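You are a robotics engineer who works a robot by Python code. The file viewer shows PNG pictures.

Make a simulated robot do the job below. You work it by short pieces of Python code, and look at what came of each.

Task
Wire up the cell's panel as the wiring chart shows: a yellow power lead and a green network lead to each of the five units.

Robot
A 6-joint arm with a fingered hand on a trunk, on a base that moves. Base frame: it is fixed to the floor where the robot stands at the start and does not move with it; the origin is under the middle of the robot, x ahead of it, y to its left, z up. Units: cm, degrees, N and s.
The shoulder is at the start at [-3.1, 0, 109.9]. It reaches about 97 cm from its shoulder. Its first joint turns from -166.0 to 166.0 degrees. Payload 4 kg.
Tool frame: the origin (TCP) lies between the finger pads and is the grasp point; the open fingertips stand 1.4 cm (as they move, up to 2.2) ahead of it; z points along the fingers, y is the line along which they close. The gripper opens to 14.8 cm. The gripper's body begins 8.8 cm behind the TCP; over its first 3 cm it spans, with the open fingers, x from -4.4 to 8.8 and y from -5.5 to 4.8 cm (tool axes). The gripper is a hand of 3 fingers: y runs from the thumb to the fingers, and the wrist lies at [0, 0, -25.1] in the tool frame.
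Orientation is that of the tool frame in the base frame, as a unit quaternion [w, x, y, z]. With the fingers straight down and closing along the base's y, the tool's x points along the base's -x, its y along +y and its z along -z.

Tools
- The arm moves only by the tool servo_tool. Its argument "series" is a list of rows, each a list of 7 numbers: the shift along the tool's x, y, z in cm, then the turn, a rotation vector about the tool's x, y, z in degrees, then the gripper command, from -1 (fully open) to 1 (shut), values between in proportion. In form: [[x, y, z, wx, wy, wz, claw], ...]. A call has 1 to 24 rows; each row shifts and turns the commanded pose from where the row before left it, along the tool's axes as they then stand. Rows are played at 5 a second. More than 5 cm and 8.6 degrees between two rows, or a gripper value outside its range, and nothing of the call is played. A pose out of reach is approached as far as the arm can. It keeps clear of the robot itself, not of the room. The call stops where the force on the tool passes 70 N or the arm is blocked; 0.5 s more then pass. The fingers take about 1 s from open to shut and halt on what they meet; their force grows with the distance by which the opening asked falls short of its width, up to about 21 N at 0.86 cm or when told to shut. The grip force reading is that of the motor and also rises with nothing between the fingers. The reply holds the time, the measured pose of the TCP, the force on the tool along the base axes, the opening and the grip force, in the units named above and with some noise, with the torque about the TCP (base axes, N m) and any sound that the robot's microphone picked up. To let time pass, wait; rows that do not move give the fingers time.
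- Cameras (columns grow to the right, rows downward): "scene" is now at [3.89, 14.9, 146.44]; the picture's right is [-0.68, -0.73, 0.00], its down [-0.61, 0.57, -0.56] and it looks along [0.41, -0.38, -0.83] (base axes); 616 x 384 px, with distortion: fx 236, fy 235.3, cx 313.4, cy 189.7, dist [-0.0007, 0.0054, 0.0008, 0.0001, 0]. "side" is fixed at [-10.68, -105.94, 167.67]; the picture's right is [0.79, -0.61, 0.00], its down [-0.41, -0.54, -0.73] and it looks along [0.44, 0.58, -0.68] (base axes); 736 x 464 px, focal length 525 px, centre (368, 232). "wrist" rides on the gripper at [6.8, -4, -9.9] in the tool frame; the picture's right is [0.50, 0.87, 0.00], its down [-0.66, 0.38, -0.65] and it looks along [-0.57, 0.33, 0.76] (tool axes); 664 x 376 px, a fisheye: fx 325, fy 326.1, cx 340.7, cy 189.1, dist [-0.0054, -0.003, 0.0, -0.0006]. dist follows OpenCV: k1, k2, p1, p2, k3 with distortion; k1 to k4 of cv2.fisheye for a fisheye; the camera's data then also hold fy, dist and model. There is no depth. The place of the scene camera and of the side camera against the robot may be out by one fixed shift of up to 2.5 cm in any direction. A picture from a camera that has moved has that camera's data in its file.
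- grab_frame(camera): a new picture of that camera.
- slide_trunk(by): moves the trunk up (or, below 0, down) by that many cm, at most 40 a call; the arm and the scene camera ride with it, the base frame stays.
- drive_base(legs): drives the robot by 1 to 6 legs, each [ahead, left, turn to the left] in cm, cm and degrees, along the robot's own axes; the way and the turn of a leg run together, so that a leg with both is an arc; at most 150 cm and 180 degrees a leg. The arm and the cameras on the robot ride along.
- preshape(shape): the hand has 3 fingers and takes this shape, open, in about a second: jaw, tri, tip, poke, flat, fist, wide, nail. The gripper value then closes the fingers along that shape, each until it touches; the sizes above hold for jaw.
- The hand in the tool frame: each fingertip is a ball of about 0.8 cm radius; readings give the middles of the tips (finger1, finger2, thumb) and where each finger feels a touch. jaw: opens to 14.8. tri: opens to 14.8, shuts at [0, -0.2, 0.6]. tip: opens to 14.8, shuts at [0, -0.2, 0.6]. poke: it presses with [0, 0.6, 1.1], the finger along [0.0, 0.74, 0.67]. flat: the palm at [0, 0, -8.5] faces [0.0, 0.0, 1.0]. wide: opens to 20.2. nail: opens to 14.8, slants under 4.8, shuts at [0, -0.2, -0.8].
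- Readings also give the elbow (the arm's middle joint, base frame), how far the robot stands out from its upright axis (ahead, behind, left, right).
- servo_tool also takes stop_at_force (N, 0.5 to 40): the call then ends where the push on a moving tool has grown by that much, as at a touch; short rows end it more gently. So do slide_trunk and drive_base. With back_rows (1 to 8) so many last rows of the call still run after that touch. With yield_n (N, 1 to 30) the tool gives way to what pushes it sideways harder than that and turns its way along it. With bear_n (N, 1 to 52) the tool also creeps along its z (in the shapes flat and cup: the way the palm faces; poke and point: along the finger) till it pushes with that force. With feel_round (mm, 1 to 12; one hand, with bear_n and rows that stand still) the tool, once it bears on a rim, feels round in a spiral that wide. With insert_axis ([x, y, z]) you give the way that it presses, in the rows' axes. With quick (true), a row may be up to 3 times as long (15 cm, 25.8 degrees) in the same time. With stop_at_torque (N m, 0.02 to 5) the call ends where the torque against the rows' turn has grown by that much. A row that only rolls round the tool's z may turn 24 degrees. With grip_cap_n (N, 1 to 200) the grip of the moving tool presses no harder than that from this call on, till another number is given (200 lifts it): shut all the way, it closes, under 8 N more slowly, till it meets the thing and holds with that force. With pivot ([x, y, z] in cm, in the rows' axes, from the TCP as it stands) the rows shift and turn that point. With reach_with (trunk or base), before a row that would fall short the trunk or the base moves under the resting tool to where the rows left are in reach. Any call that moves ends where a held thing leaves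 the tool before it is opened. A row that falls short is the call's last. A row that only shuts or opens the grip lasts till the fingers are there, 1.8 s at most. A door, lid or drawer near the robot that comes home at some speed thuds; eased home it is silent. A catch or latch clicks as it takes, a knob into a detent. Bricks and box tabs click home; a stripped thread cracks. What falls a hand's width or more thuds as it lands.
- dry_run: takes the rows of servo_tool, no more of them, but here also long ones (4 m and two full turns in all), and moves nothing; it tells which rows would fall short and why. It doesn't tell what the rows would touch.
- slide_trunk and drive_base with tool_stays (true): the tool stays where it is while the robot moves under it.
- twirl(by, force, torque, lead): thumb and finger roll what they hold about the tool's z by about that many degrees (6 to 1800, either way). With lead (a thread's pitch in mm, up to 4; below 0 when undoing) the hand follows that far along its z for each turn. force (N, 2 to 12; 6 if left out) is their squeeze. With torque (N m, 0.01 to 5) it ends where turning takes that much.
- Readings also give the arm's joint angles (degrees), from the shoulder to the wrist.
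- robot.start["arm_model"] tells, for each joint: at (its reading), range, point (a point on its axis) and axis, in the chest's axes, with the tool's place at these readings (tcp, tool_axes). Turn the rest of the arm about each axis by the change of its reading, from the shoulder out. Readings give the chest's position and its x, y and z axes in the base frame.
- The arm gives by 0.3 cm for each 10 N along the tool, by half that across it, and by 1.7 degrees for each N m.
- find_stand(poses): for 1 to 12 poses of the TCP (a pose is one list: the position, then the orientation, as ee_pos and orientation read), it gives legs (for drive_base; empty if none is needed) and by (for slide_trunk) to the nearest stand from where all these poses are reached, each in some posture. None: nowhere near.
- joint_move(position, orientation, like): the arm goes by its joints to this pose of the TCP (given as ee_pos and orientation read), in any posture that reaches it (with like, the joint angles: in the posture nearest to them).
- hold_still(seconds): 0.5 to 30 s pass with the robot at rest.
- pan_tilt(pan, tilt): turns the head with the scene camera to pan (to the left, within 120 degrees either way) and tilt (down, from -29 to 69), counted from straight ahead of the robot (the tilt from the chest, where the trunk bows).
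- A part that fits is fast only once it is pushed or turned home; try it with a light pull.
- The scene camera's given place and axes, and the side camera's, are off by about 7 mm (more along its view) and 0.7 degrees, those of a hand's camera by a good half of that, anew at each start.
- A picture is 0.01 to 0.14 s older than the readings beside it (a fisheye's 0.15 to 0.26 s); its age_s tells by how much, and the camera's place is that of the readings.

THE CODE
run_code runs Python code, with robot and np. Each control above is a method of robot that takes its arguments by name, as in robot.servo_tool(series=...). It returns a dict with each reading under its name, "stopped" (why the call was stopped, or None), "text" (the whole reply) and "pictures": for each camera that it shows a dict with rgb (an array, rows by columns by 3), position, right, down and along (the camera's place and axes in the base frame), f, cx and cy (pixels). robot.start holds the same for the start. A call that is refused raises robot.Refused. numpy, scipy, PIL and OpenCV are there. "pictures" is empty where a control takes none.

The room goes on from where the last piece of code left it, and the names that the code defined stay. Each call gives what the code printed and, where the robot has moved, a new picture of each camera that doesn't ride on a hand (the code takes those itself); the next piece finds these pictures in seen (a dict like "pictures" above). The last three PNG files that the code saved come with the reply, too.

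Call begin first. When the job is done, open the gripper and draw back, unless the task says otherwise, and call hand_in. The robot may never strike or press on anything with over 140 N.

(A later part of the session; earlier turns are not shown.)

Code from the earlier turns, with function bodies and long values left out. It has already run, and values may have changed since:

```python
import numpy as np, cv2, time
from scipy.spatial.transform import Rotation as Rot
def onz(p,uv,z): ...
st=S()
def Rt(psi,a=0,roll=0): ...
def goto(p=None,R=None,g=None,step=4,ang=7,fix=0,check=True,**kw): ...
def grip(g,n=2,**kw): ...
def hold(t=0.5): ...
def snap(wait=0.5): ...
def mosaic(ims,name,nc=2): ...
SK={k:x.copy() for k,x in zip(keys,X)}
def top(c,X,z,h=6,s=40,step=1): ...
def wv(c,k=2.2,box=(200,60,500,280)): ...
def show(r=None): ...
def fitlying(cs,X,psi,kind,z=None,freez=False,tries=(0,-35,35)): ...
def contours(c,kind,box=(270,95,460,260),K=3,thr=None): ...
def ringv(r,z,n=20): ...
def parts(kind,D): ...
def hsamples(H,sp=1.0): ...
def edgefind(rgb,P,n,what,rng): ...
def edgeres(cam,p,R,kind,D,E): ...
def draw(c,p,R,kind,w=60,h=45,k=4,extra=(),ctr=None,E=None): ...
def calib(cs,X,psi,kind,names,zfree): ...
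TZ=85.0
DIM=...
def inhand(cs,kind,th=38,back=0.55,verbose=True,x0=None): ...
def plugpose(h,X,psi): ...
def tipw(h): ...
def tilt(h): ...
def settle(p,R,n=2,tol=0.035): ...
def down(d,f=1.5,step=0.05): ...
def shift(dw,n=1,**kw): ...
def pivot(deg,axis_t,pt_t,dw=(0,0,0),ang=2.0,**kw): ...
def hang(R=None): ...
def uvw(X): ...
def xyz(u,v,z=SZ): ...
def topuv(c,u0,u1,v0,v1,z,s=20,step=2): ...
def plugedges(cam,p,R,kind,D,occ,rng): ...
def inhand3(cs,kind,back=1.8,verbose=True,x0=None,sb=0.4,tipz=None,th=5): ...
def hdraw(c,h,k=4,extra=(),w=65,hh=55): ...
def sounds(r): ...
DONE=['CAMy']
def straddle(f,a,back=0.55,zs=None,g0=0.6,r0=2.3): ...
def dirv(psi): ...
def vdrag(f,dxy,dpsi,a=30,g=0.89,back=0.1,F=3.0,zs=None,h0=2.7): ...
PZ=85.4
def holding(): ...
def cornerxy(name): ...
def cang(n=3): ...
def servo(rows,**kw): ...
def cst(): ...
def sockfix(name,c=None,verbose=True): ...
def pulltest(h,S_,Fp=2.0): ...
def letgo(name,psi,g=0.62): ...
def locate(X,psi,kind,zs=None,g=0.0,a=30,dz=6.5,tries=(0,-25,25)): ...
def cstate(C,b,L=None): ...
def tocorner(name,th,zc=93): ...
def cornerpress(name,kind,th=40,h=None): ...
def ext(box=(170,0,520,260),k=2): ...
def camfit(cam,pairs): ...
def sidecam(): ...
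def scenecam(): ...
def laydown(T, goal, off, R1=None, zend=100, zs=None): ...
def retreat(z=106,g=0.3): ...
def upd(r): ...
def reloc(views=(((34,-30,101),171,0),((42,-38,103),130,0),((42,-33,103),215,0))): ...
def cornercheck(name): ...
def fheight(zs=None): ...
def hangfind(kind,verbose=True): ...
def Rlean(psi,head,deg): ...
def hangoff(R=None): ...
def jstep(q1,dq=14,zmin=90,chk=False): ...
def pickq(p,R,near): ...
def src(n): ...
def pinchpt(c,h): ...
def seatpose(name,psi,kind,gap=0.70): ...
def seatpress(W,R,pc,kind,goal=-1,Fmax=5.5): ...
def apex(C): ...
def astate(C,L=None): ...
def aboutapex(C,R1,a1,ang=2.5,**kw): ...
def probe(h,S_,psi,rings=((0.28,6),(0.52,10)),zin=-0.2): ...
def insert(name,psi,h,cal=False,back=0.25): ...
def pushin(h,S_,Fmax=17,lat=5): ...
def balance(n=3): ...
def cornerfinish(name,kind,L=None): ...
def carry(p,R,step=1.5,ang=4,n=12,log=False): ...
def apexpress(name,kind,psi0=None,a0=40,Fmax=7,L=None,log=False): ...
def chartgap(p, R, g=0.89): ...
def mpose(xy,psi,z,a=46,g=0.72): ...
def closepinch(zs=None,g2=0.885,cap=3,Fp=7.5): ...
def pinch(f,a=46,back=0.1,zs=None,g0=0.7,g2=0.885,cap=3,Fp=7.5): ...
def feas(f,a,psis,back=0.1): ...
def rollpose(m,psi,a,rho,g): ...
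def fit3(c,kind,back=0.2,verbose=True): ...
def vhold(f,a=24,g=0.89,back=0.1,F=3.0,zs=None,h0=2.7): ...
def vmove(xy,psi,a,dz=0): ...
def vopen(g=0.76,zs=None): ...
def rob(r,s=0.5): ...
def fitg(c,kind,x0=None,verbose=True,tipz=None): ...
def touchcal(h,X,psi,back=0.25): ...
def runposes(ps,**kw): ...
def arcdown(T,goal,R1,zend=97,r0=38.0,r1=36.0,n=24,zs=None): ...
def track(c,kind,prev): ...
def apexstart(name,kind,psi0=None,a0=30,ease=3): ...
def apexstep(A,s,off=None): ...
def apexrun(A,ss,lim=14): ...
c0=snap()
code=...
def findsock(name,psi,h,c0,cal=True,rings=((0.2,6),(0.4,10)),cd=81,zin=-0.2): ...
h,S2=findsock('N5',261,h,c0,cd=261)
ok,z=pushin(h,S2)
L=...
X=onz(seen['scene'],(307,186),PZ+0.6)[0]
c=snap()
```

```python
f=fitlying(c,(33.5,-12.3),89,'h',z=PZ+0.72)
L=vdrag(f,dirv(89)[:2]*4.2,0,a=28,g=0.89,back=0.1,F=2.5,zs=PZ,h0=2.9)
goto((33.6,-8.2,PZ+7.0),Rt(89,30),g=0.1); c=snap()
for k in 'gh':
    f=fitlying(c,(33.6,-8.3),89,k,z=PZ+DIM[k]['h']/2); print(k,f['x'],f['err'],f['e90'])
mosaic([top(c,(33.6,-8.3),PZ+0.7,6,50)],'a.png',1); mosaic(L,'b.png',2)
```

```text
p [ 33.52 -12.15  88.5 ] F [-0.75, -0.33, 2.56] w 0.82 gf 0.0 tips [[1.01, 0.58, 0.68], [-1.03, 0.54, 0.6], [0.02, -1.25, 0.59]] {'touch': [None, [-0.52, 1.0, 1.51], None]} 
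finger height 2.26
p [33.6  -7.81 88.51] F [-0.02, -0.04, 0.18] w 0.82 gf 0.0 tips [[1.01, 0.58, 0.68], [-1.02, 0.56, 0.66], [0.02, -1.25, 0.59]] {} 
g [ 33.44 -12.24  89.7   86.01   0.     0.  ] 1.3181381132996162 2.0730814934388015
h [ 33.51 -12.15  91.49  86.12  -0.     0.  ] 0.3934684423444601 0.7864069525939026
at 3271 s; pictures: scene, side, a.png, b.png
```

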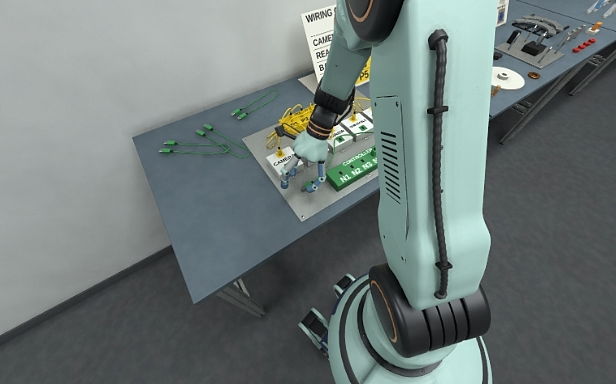

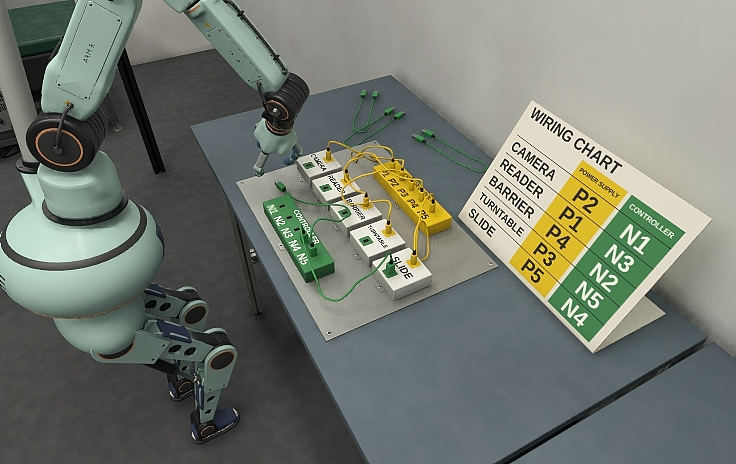

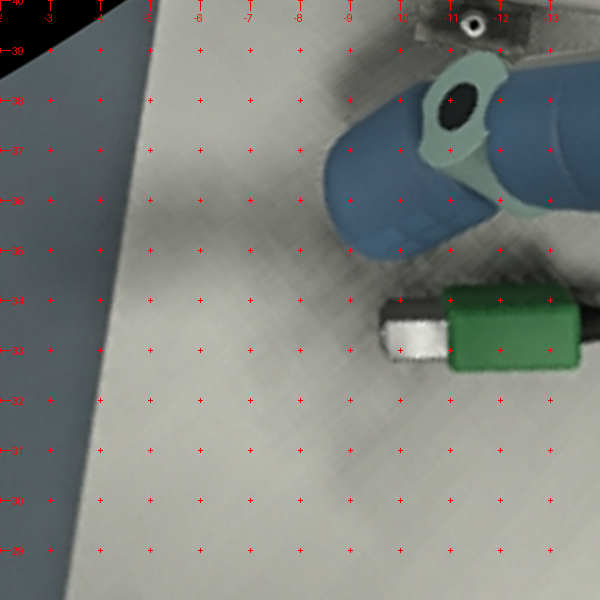

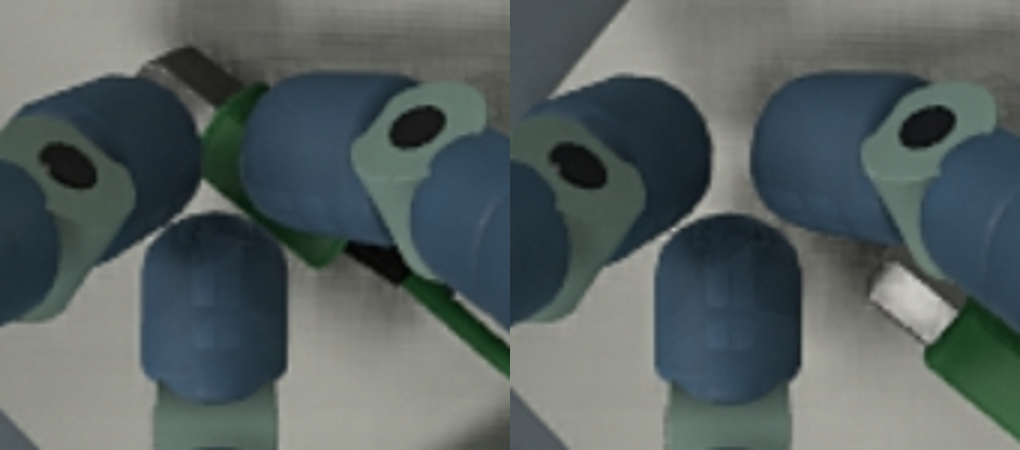

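```python
goto((33.5,-12.0,PZ+7.0),Rt(86,30),g=0.1); c=snap(); f=fitlying(c,(33.5,-12.2),89,'h',z=PZ+0.72); print(f['x'],f['err'])
f['psi']=f['psi']-6; f2,p,R=feas(f,40,[f['psi']])
c=pinch(f,40,back=-0.1,zs=PZ,g0=0.7,g2=0.885,cap=4,Fp=3)
hh=inhand(c,'h',40,0.0); mosaic([hdraw(c,hh,4)],'a.png',1)
```

```text
[ 33.55 -12.21  91.4   86.12   0.     0.  ] 0.41576540644039084
85.39788698370681 [31.  2.] [34.  1.] [ 37.  34.   0. 113.  44.  61.  22.]
touch dz -0.07 0 [[1.3, 1.27, 1.43], [-1.26, 1.27, 1.51], None]
pressed 1 height 0.87 [0.07, -0.37, 3.6]
closed, height 0.84
p [ 33.61 -11.78  86.97] F [-0.02, -0.1, -0.02] w 1.95 gf 4.1 tips [[1.22, 0.65, 0.4], [-1.22, 0.61, 0.45], [0.0, -1.41, 0.4]] {'touch': [[0.65, 0.71, 0.36], [-0.7, 0.62, 0.49], None]} 
p [ 33.63 -11.86  88.36] F [0.15, -0.08, 0.05] w 1.93 gf 3.4 tips [[1.22, 0.65, 0.4], [-1.22, 0.61, 0.45], [0.0, -1.41, 0.4]] {'touch': [[0.66, 0.75, 0.4], [-0.66, 0.64, 0.5], None]} 
inhand tip [-0.18 -1.18  2.07] ang [51.4 -4.2  0.4] fing [-0.   -0.16  0.1 ] n [84, 38, 8] err 0.20
at 3294 s; pictures: scene, side, a.png
```

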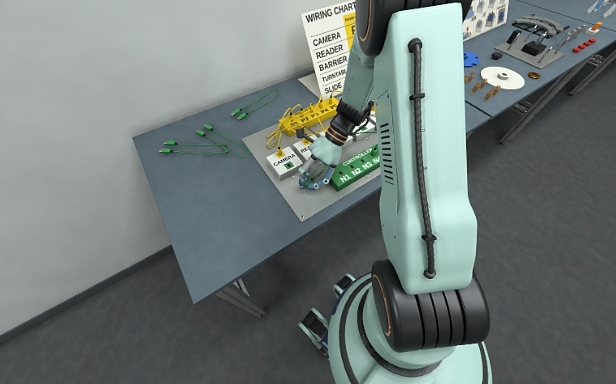

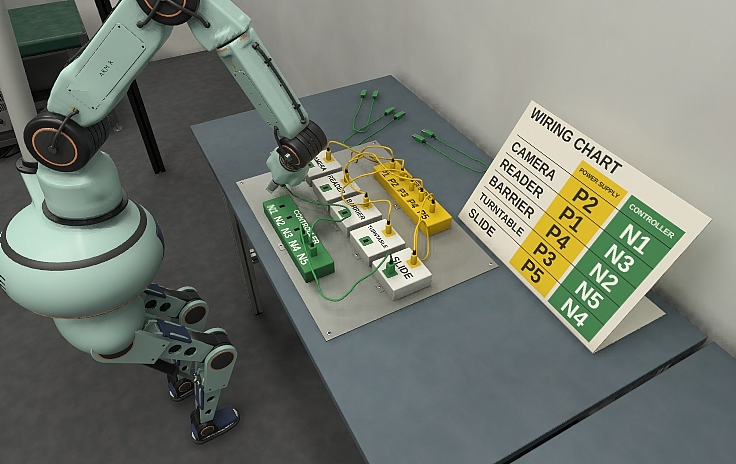

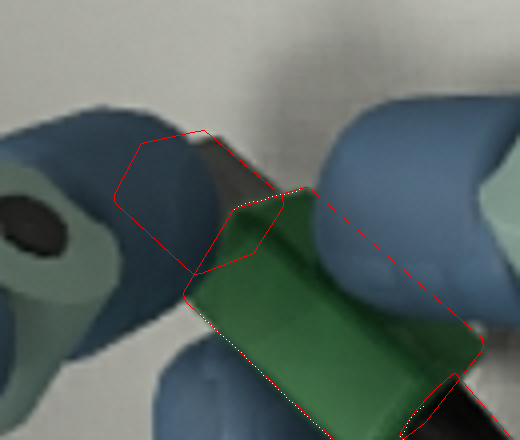

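```python
st.th=51
carry(st.p+[1.0,0.5,4.5],Rt(88,36),0.8,3,8,'h'); carry((38.5,-8.5,93),Rt(110,32),0.8,3,8,'h'); show()
C,_=cornerxy('CAM_FL'); R=Rt(116,30); carry(C-R@np.array([0,2.9,2.3]),R,0.5,3,8,'h'); show()
mosaic([wv(snap(),2,(150,0,600,376))],'a.png',1); mosaic([ext((220,90,420,290),4)],'b.png',1)
```

```text
at [ 34.6 -11.3  93. ] th 52 yaw -5 off 0.17 back -0.10 w 1.93 gf 3.5
 at [38.5 -8.5 93. ] th 54 yaw -3 off 0.16 back -0.10 w 1.93 gf 4.2
p [38.51 -8.53 92.97] F [0.1, -0.01, -0.13] w 1.93 gf 4.2 tips [[1.22, 0.65, 0.4], [-1.22, 0.61, 0.45], [0.0, -1.41, 0.4]] {'touch': [[0.65, 0.73, 0.4], [-0.68, 0.64, 0.49], None]} 
 at [40.2 -6.1 92.2] th 55 yaw -0 off 0.15 back -0.11 w 1.92 gf 4.3
p [40.23 -6.11 92.16] F [-0.23, -0.02, 0.08] w 1.92 gf 4.3 tips [[1.22, 0.65, 0.4], [-1.22, 0.61, 0.45], [0.0, -1.41, 0.4]] {'touch': [[0.55, 0.64, 0.32], [-0.73, 0.61, 0.54], None]}
at 3303 s; pictures: scene, side, a.png, b.png
```

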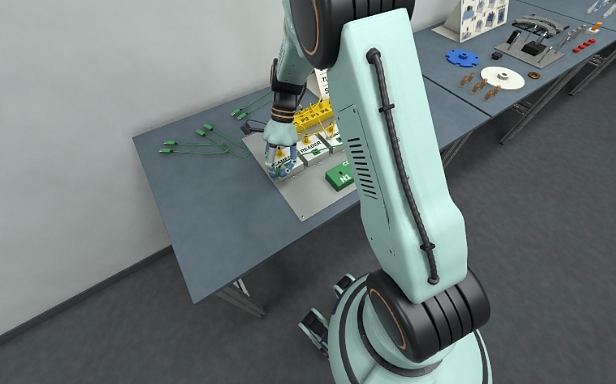

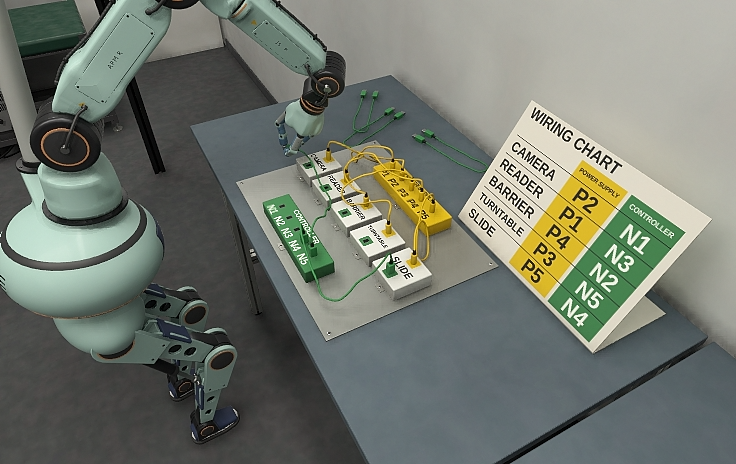

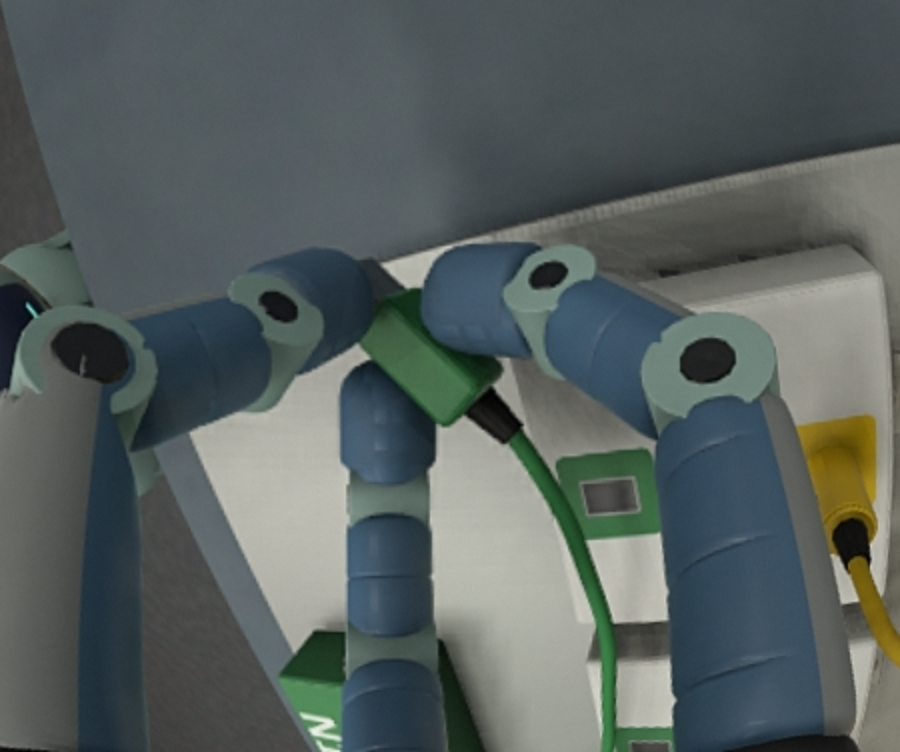

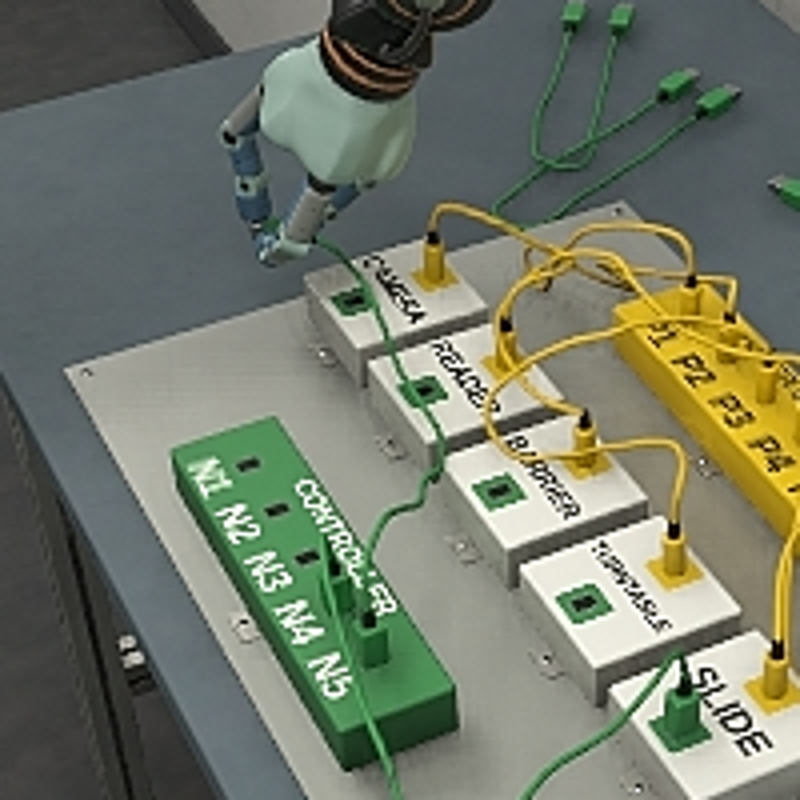

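```python
A=apexstart('CAM_FL','h',116,27); print(A['t']['th'],A['t']['roll'])
ok=apexrun(A,[0.8,1.2,1.5,1.75,2.0,2.25,2.5,2.75,3.0,3.33,3.67,4.0,4.33,4.67,5.0],lim=13)
```

```text
inhand tip [ 0.11 -1.26  1.96] ang [55.6  2.5 -1.3] fing [-0.01 -0.13  0.12] n [90, 43, 8] err 0.24
55.570993826772636 -1.5537737065423163
(false loss in row 2)
s 0.80 off 0.00 th 56 roll -1.7 yaw 2.3 l [-0.02 -0.17  0.08] n 138 e 0.21 F [ 0.1 -0.4 -0.3] [1, 1, 0] 1.86
s 1.20 off -0.04 th 53 roll -1.7 yaw 4.9 l [-0.01 -0.06  0.1 ] n 147 e 0.27 F [-0.1 -0.6 -0.4] [1, 1, 0] 1.95
s 1.50 off -0.06 th 48 roll 0.1 yaw 8.2 l [0.02 0.06 0.05] n 160 e 0.23 F [-0.1 -1.1 -0.4] [1, 1, 0] 1.96
s 1.75 off 0.01 th 46 roll 0.3 yaw 8.3 l [0.02 0.1  0.02] n 165 e 0.20 F [ 0.5 -1.2 -0.5] [1, 1, 1] 2.01
s 2.00 off 0.00 th 42 roll -0.6 yaw 8.8 l [ 0.04  0.21 -0.05] n 173 e 0.23 F [-0.4 -2.5 -0.1] [1, 1, 1] 2.02
s 2.25 off -0.04 th 41 roll -0.6 yaw 9.3 l [ 0.03  0.22 -0.06] n 174 e 0.27 F [-0.3 -1.5 -0.2] [1, 1, 1] 1.87
s 2.50 off -0.04 th 34 roll -1.1 yaw 9.5 l [ 0.05  0.32 -0.07] n 168 e 0.22 F [-0.6 -1.9 -0.7] [1, 1, 1] 1.94
s 2.75 off -0.06 th 30 roll -3.8 yaw 11.1 l [ 0.04  0.34 -0.09] n 162 e 0.28 F [-0.5 -0.8 -0.1] [1, 1, 1] 1.9
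s 3.00 off -0.18 th 29 roll -2.3 yaw 10.9 l [ 0.02  0.47 -0.12] n 174 e 0.24 F [-0.5 -2.1 -0.7] [1, 1, 1] 2.01
s 3.33 off -0.12 th 24 roll -1.1 yaw 12.2 l [ 0.05  0.51 -0.12] n 180 e 0.29 F [-0.3 -2.  -0.1] [1, 1, 1] 2.03
s 3.67 off -0.10 th 24 roll -0.6 yaw 12.7 l [ 0.02  0.55 -0.15] n 184 e 0.28 F [ 0.  -1.4 -0.4] [1, 1, 1] 1.98
s 4.00 off -0.10 th 18 roll -1.3 yaw 11.0 l [ 0.06  0.62 -0.04] n 182 e 0.36 F [ 0.2 -1.7 -0.9] [1, 1, 1] 1.73
s 4.33 off -0.14 th 16 roll -1.9 yaw 11.4 l [ 0.06  0.62 -0.08] n 183 e 0.56 F [-0.3 -2.1 -0.3] [1, 1, 1] 1.73
s 4.67 off -0.17 th 14 roll -1.8 yaw 11.1 l [ 0.06  0.7  -0.11] n 183 e 0.47 F [-0.6 -3.4  0.4] [1, 1, 1] 1.76
s 5.00 off -0.18 th 11 roll -1.7 yaw 10.3 l [ 0.06  0.74 -0.09] n 180 e 0.51 F [-0.3 -2.8 -0.9] [1, 1, 1] 1.76
at 3334 s; pictures: scene, side, b.png
```

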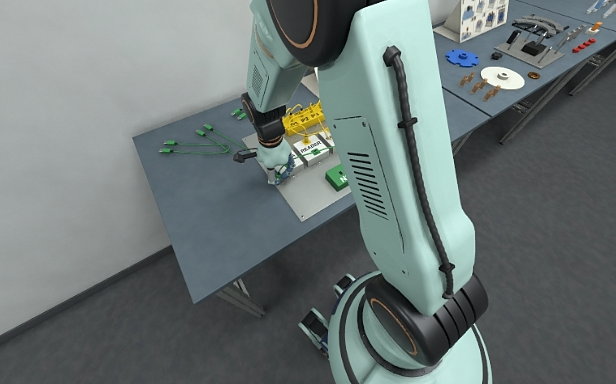

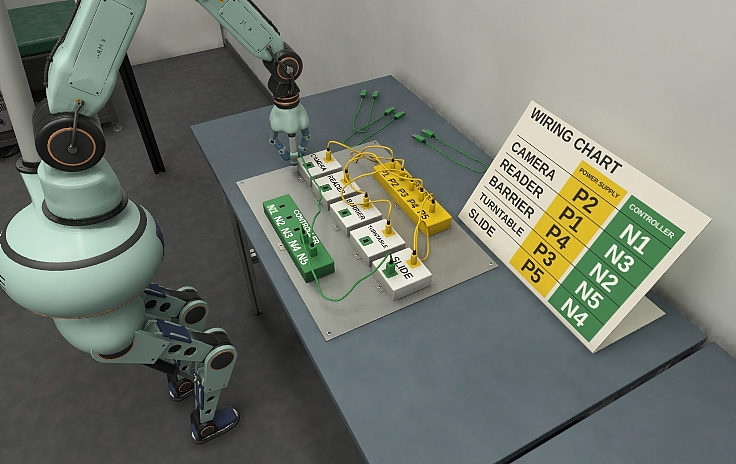

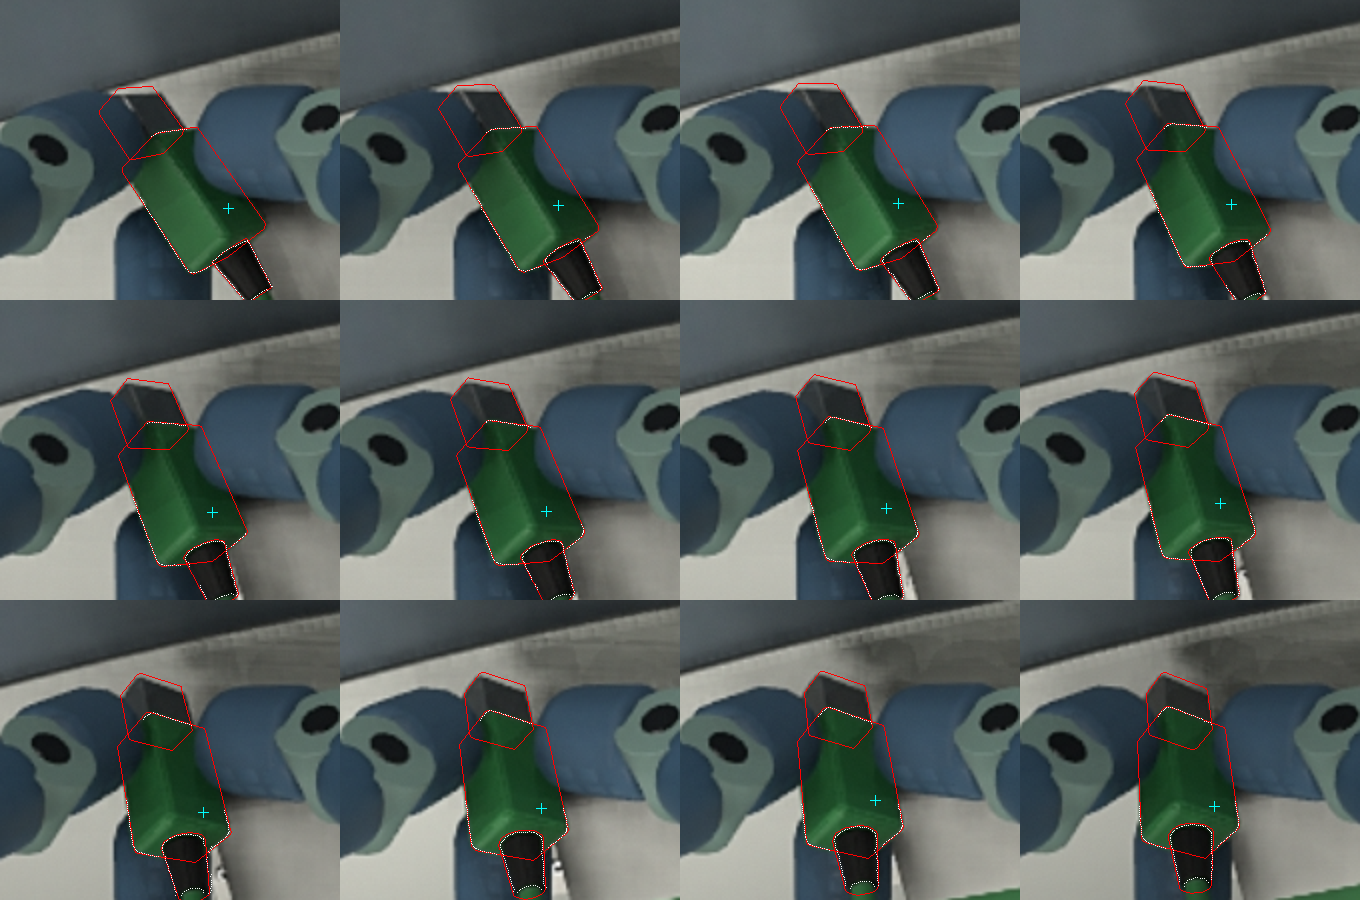

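```python
code='''
def cornerfinish(name,kind,L=None,cap=12):
    C,psi=cornerxy(name); b=dirv(psi); L=[] if L is None else L
    try:
        c,o,sd,Fb=cstate(C,b,L)
        mt=(c['tips'][0]+c['tips'][1])/2; dz=(st.p+st.R@mt)[2]-PZ-(DIM[kind]['L']/2+DIM[kind]['pl']+0.25)
        shift(b*0.05)
        if dz>0: shift([0,0,-dz-0.06],max(4,int(dz/0.12)),stop_at_force=6); cstate(C,b,L)
        shift(b*0.15+[0,0,0.2],2); print('balance',balance(1))
        grip(1.0,2,grip_cap_n=7); hold(); grip(1.0,2,grip_cap_n=cap); hold()
        shift(b*0.6+[0,0,0.3],3); shift([-0.5,0,5.5],4); c=snap(); show(); h=fitg(c,kind)
        L.append(hdraw(c,h,2,[],85,75))
    finally: mosaic(L,'a.png',4)
    return h
'''
open('lib58.py','w').write(code); exec(code)
h=cornerfinish('CAM_FL','h',[],11)
carry((36,-12,99),Rt(140,0),2,6); carry((33.5,-28,100),Rt(171,0),2.5,7); carry((34,-40,99.5),Rt(171,0),2.5,7)
c0=snap(); h=fitg(c0,'h',h['x0']); show(); mosaic([wv(c0,2,(100,0,600,376))],'c.png',1); mosaic([ext((220,130,480,340),3)],'b.png',1)
```

```text
out 0.03 side -0.20 z 3.15 Fb 3.0 Fz 0.0 [True, True, True] 1.76
out 0.02 side -0.10 z 2.76 Fb 3.1 Fz 0.5 [True, True, True] 1.76
balance (array([ 0.07, -0.23]), array([1.45, 1.34, 1.55]))
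p [39.61 -6.27 94.68] F [0.1, -0.42, -0.31] w 1.43 gf 11.0 tips [[1.15, 0.45, 0.37], [-1.1, 0.36, 0.33], [0.04, -1.08, 0.42]] {'touch': [[0.74, 0.58, 0.5], [-0.62, 0.48, 0.43], [-0.02, -0.6, 0.55]]} 
fitg p [0.02 0.22 0.35] tip [ 0.22 -0.05  2.87] ang [6.1 4.5 3.1] bias -0.39 n [56, 75, 15] err 0.41
fitg p [0.02 0.25 0.35] tip [0.19 0.01 2.88] ang [5.6 3.8 2.5] bias -0.50 n [56, 78, 15] err 0.40
p [ 34.01 -39.95  99.38] F [0.23, -0.02, -0.1] w 1.42 gf 11.3 tips [[1.15, 0.45, 0.37], [-1.1, 0.36, 0.33], [0.04, -1.08, 0.42]] {'touch': [[0.62, 0.49, 0.5], [-0.6, 0.36, 0.43], [-0.02, -0.6, 0.46]]}
at 3352 s; pictures: scene, side, a.png, c.png, b.png
```

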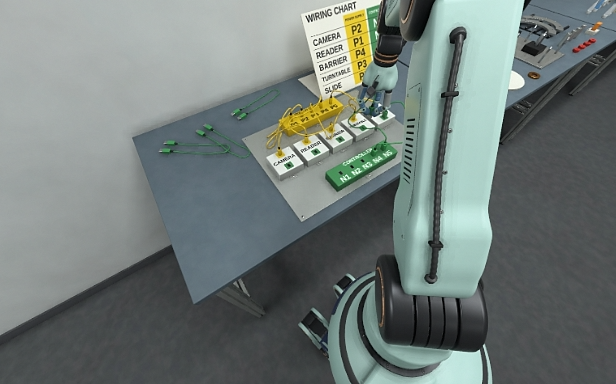

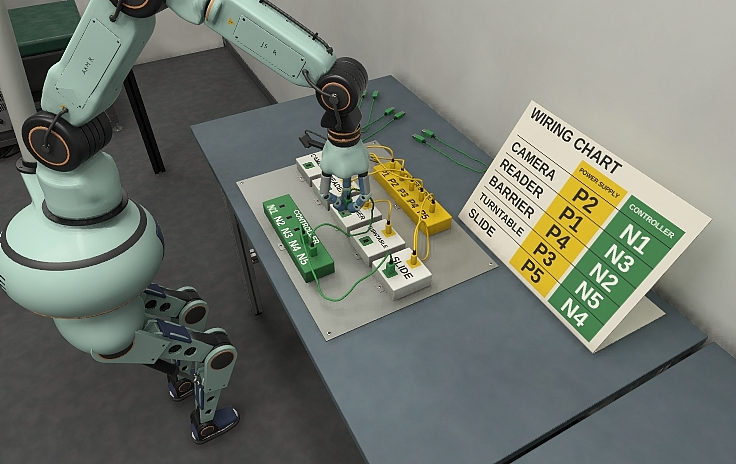

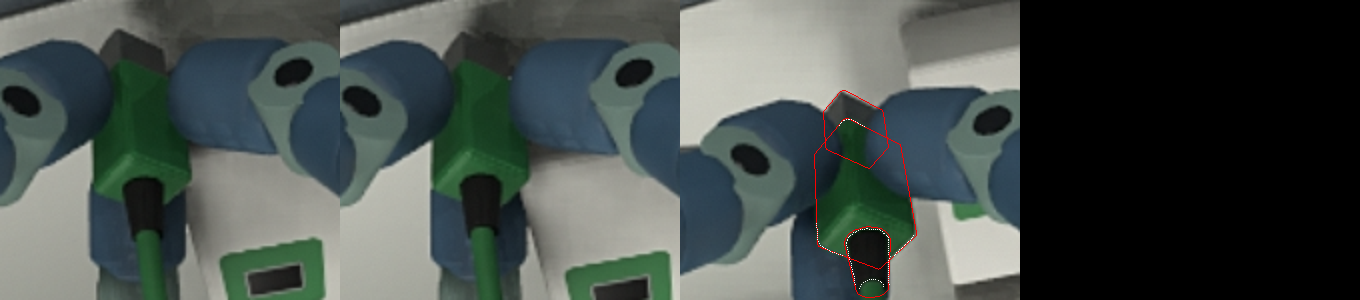

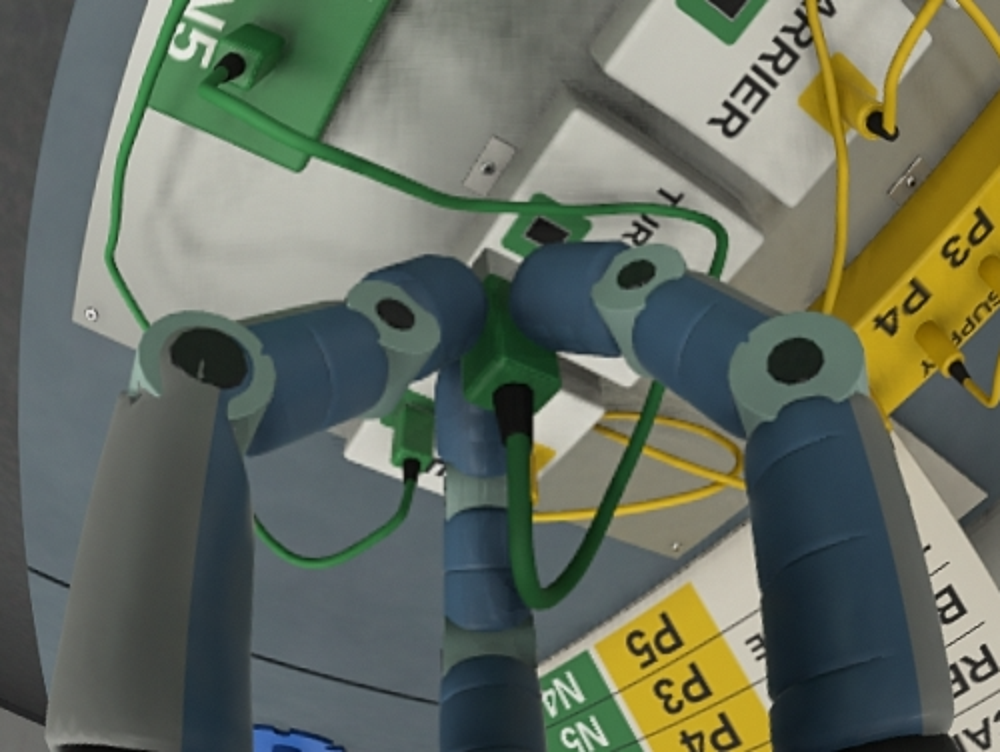

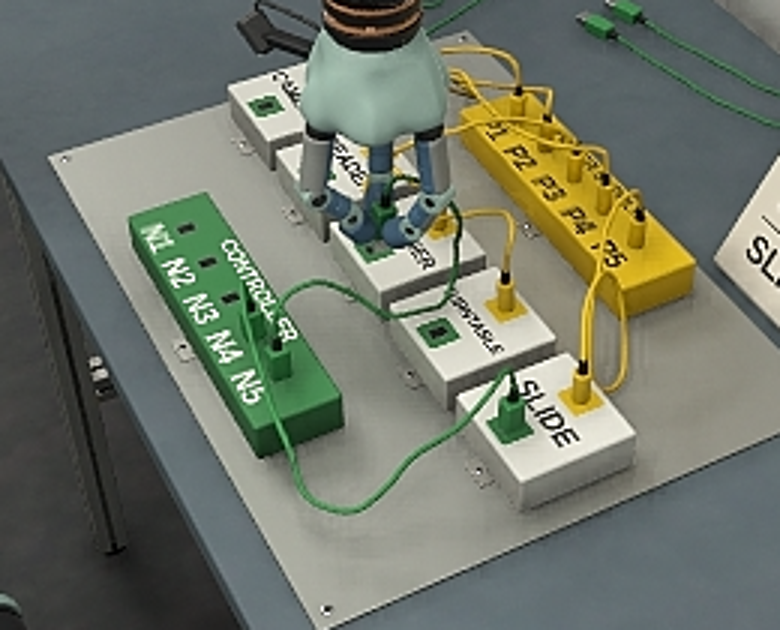

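```python
carry((29,-46,104),Rt(110,0),2,6); carry((26,-63,102),Rt(85,0),2,6); carry((27,-64,96),Rt(85,0),1.5,6); e1=ext((220,130,480,380),2)
carry((29.5,-55,99),Rt(100,0),1.5,6); carry((32,-45,98.5),Rt(130,0),1.5,6); e2=ext((220,130,480,380),2); carry((35,-41.5,96),Rt(171,0),1.2,6)
c0=snap(); h=fitg(c0,'h',h['x0']); show(); mosaic([wv(c0,2,(100,0,600,376))],'c.png',1); mosaic([e1,e2,ext((220,130,480,380),2)],'b.png',3)
```

```text
fitg p [-0.01  0.36  0.42] tip [0.14 0.04 2.94] ang [7.3 3.2 1.1] bias -0.32 n [50, 76, 16] err 0.31
p [ 35.11 -41.46  96.01] F [0.06, 0.35, -0.14] w 1.41 gf 10.8 tips [[1.15, 0.45, 0.37], [-1.15, 0.44, 0.38], [0.0, -0.89, 0.44]] {'touch': [[0.7, 0.44, 0.55], [-0.58, 0.36, 0.38], [-0.01, -0.57, 0.5]]}
at 3366 s; pictures: scene, side, c.png, b.png
```

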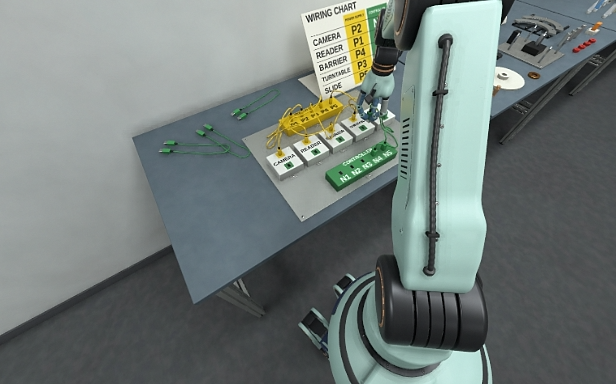

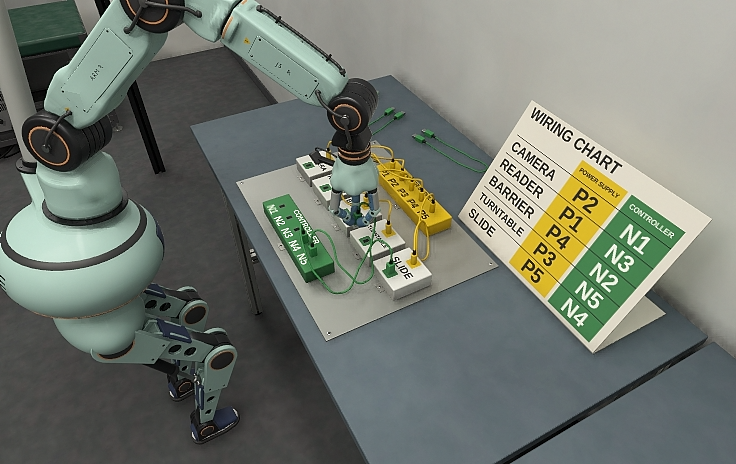

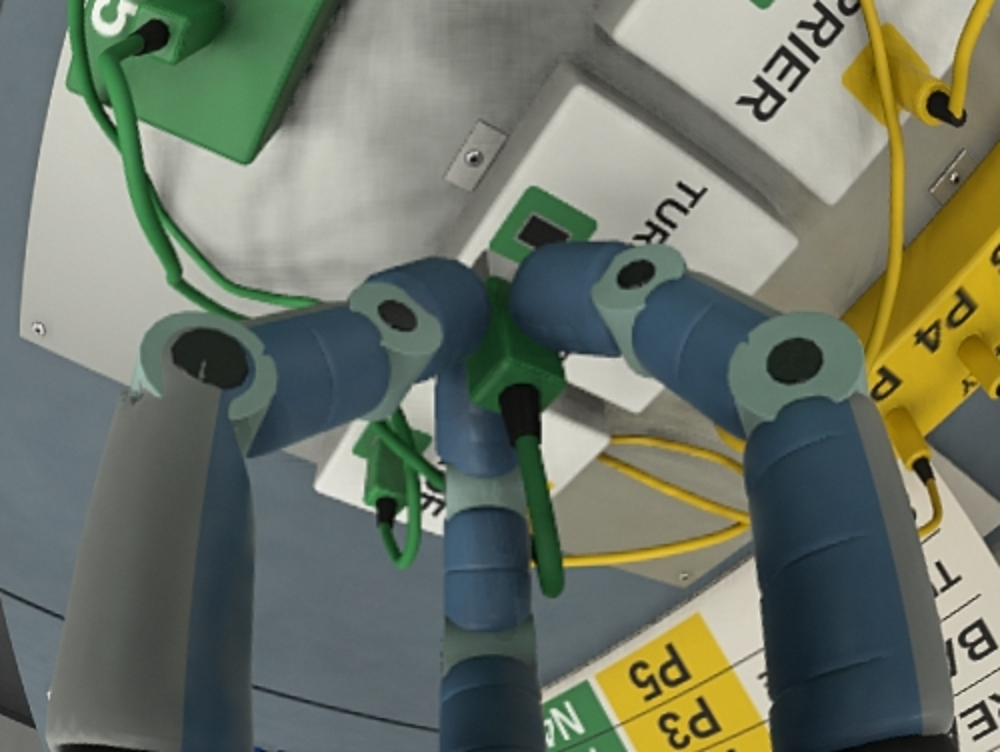

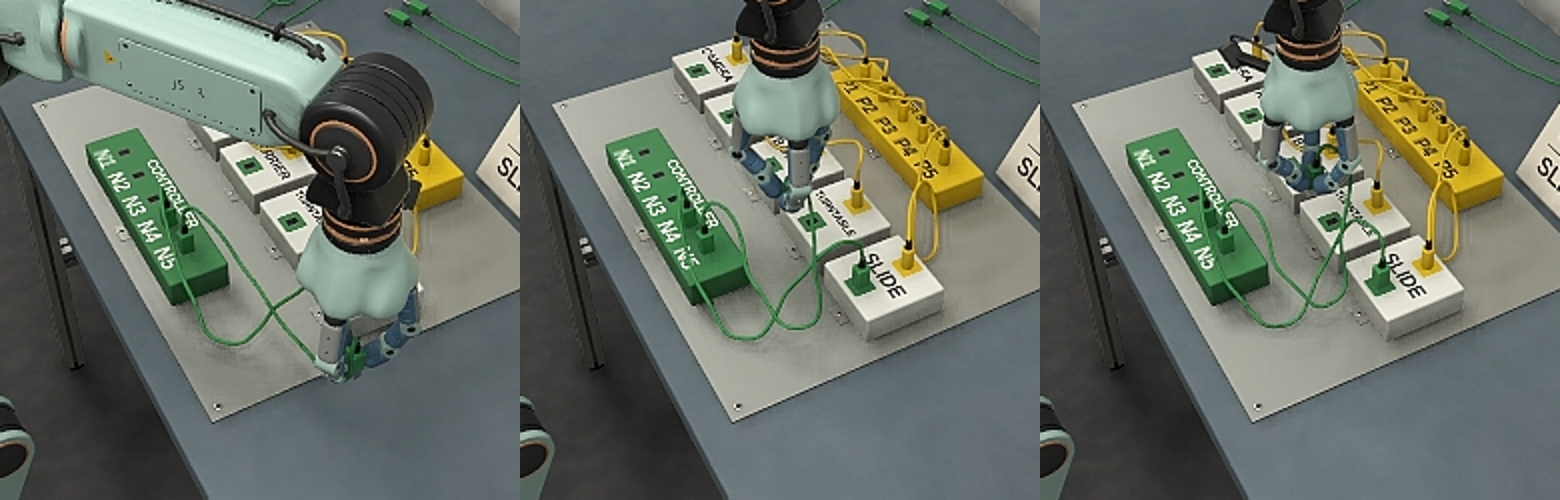

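```python
h,S2=findsock('TURg',171,h,c0); print(S2); show()
```

```text
socket seen off by [-0.03 -0.    0.  ]
touch dz -0.01 F 0.5
fitg p [-0.01  0.36  0.42] tip [0.14 0.04 2.94] ang [7.3 3.3 1. ] bias -0.32 n [50, 76, 16] err 0.31
probe [0. 0.] z -0.16 [0.86, 0.4, 0.87]
probe [0.2 0. ] z -0.07 [0.04, 0.08, 0.73]
probe [0.1  0.17] z -0.33 [-0.45, -0.42, 0.27]
[ 37.11 -42.02  88.79]
p [ 36.64 -41.94  91.37] F [0.1, -0.24, 0.36] w 1.4 gf 11.0 tips [[1.17, 0.56, 0.48], [-1.2, 0.41, 0.46], [-0.01, -1.03, 0.3]] {'touch': [[0.65, 0.48, 0.52], [-0.63, 0.37, 0.31], [0.07, -0.45, 0.4]]}
at 3395 s; pictures: scene, side, a.png
```

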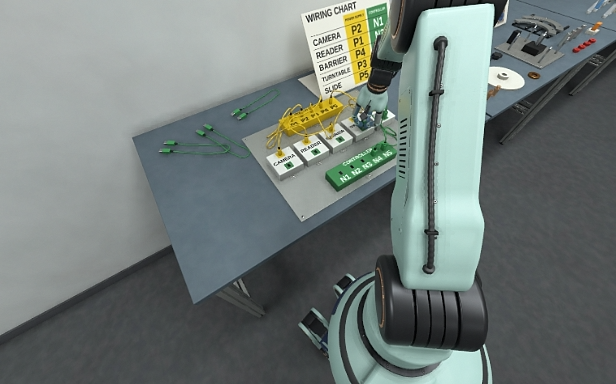

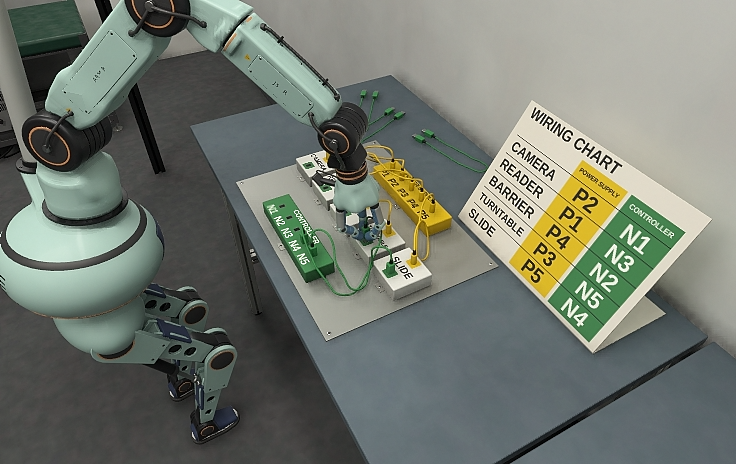

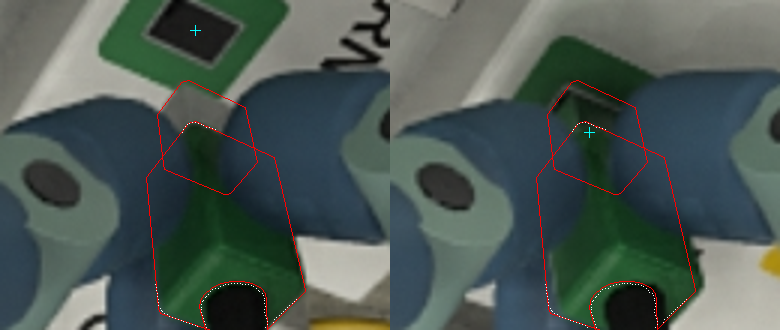

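```python
code='''
def upright(name,psi,h):
    c=snap(); h2=fitg(c,h['kind'],h['x0']); ax=(st.R@h2['R'])[:,2]; print('tip',tipw(h2)-SK[name],'axis',np.degrees(ax[:2]))
    if h2['n']<70 or h2['err']>0.5: return h
    w=np.cross(ax,[0,0,-1.]); a=np.linalg.norm(w)
    if 0.02<a<0.2:
        Q=Rot.from_rotvec(w*0.8).as_matrix(); X=tipw(h2); goto(X+Q@(st.p-X),Q@st.R,step=0.3,ang=1.5)
    return h2
def finish(name,psi,h,S2):
    h=upright(name,psi,h)
    down(0.5,3.5,0.06); hold(); print(tipw(h)-S2,st.r['mean force'])
    grip(1.0,2,grip_cap_n=21); ok,z=pushin(h,S2); c=snap(); L=[hdraw(c,h,4,[SK[name]])]; show()
    if ok:
        okp=pulltest(h,S2); print(okp)
        if okp:
            L=letgo(name,81); DONE.append(name); retreat(); L.append(draw(snap(),SK[name]+[0,0,1.26],Rt(81),'g',65,55,4)); mosaic([ext((220,130,480,340),3)],'b.png',1)
    mosaic(L,'a.png',len(L)); return h
'''
open('lib59.py','w').write(code); exec(code)
h=finish('TURg',171,h,S2); print(DONE)
```

```text
fitg p [-0.01  0.43  0.39] tip [-0.04  0.06  2.91] ang [ 8.4 -0.8  1.8] bias -0.44 n [48, 77, 15] err 0.30
tip [-0.   -0.02 -0.29] axis [-1.69 -3.67]
[-0.07 -0.26 -0.38] [-0.01, 0.52, 0.73]
first contact [-0.   -0.18 -0.39] [-0.49, -0.51, 0.08]
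heard snap
[(-0.49, 2.1), (-0.53, 3.4), (-0.53, 4.5), (-0.67, 3.2), (-0.78, 4.4), (-0.78, 5.5), (-0.87, 6.1), (-0.86, 7.9), (-0.92, 8.7), (-1.07, 10.1), (-1.11, 10.3), (-1.1, 11.8), (-1.25, 12.1), (-1.49, 8.9), (-1.59, 10.9), (-1.54, 11.4), (-1.64, 13.1)] F [-2.84, -0.46, 13.12] ['snap']
p [ 36.49 -42.19  90.04] F [-0.47, -0.07, 13.41] w 1.45 gf 20.9 tips [[1.22, 0.27, 0.38], [-1.16, 0.39, 0.43], [0.0, -0.68, 0.06]] {'touch': [[0.71, 0.32, 0.57], [-0.68, 0.27, 0.38], [0.01, -0.2, 0.28]]} 
pull [-1.07, -0.07, -2.68] rise 0.17
True
retreat [ 36.62 -42.15 105.95] [-0.01, -0.05, 0.02]
['CAMy', 'P2', 'REAy', 'P1', 'P4', 'BARy', 'P3', 'TURy', 'P5', 'SLIy', 'N4', 'SLIg', 'N5', 'TURg']
at 3435 s; pictures: scene, side, b.png, a.png
```

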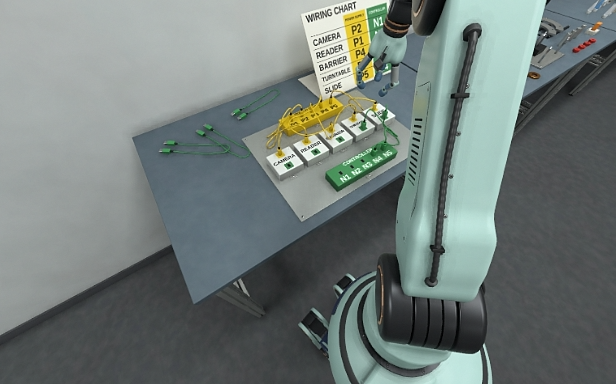

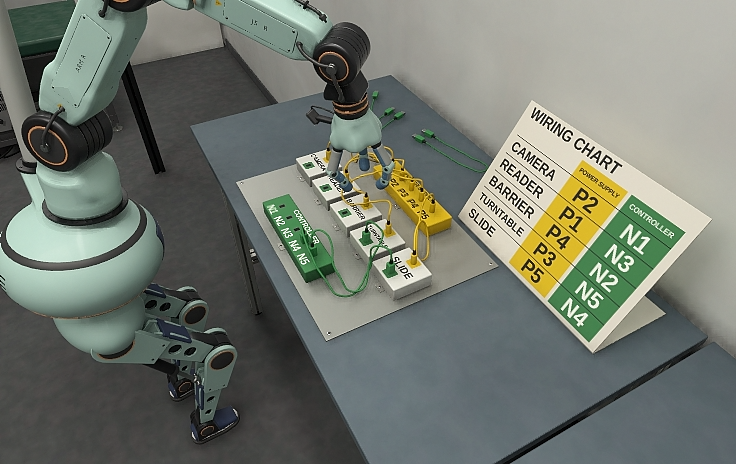

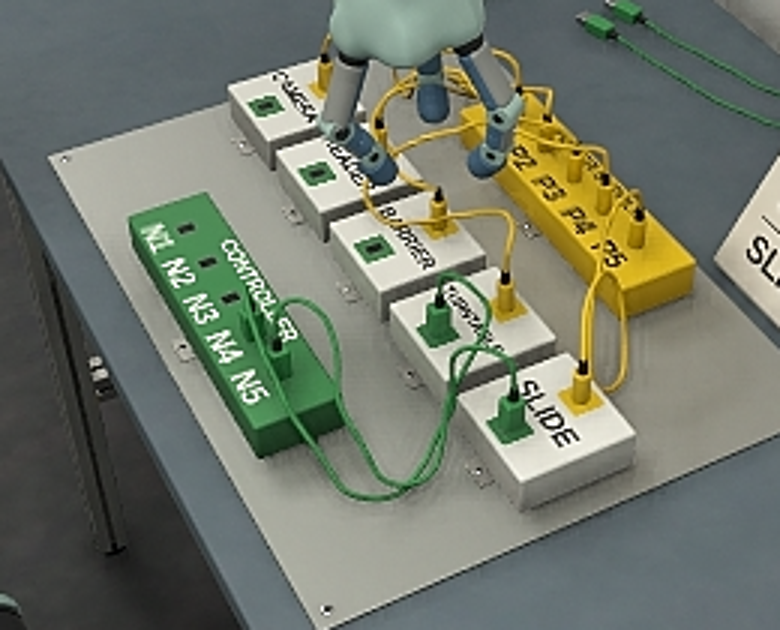

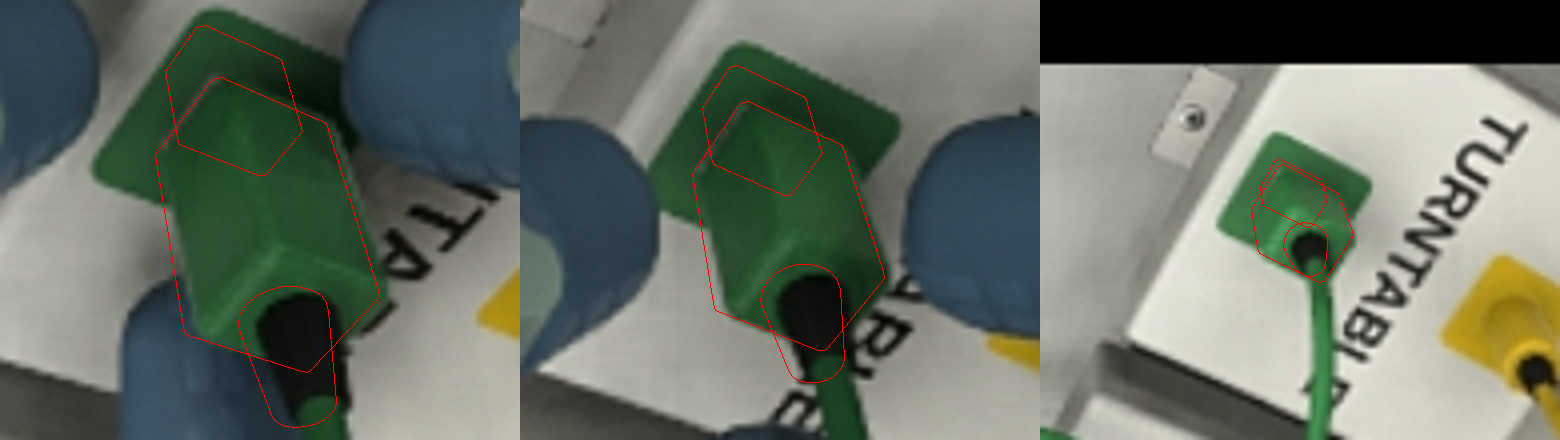

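```python
goto((42,-20,110),Rt(120,10),g=0.0); goto((66,6,106),Rt(55,30),g=0.0); goto((72,6,102),Rt(45,30),g=-0.6); c=snap()
mosaic([top(c,(70,2),TZ+0.5,16,28,2)],'a.png',1); print(st.q); mosaic([c['rgb']],'b.png',1)
```

```text
[  2.5  46.1   0.   48.7  26.6  57.9 121.6]
at 3441 s; pictures: scene, side, a.png, b.png
```

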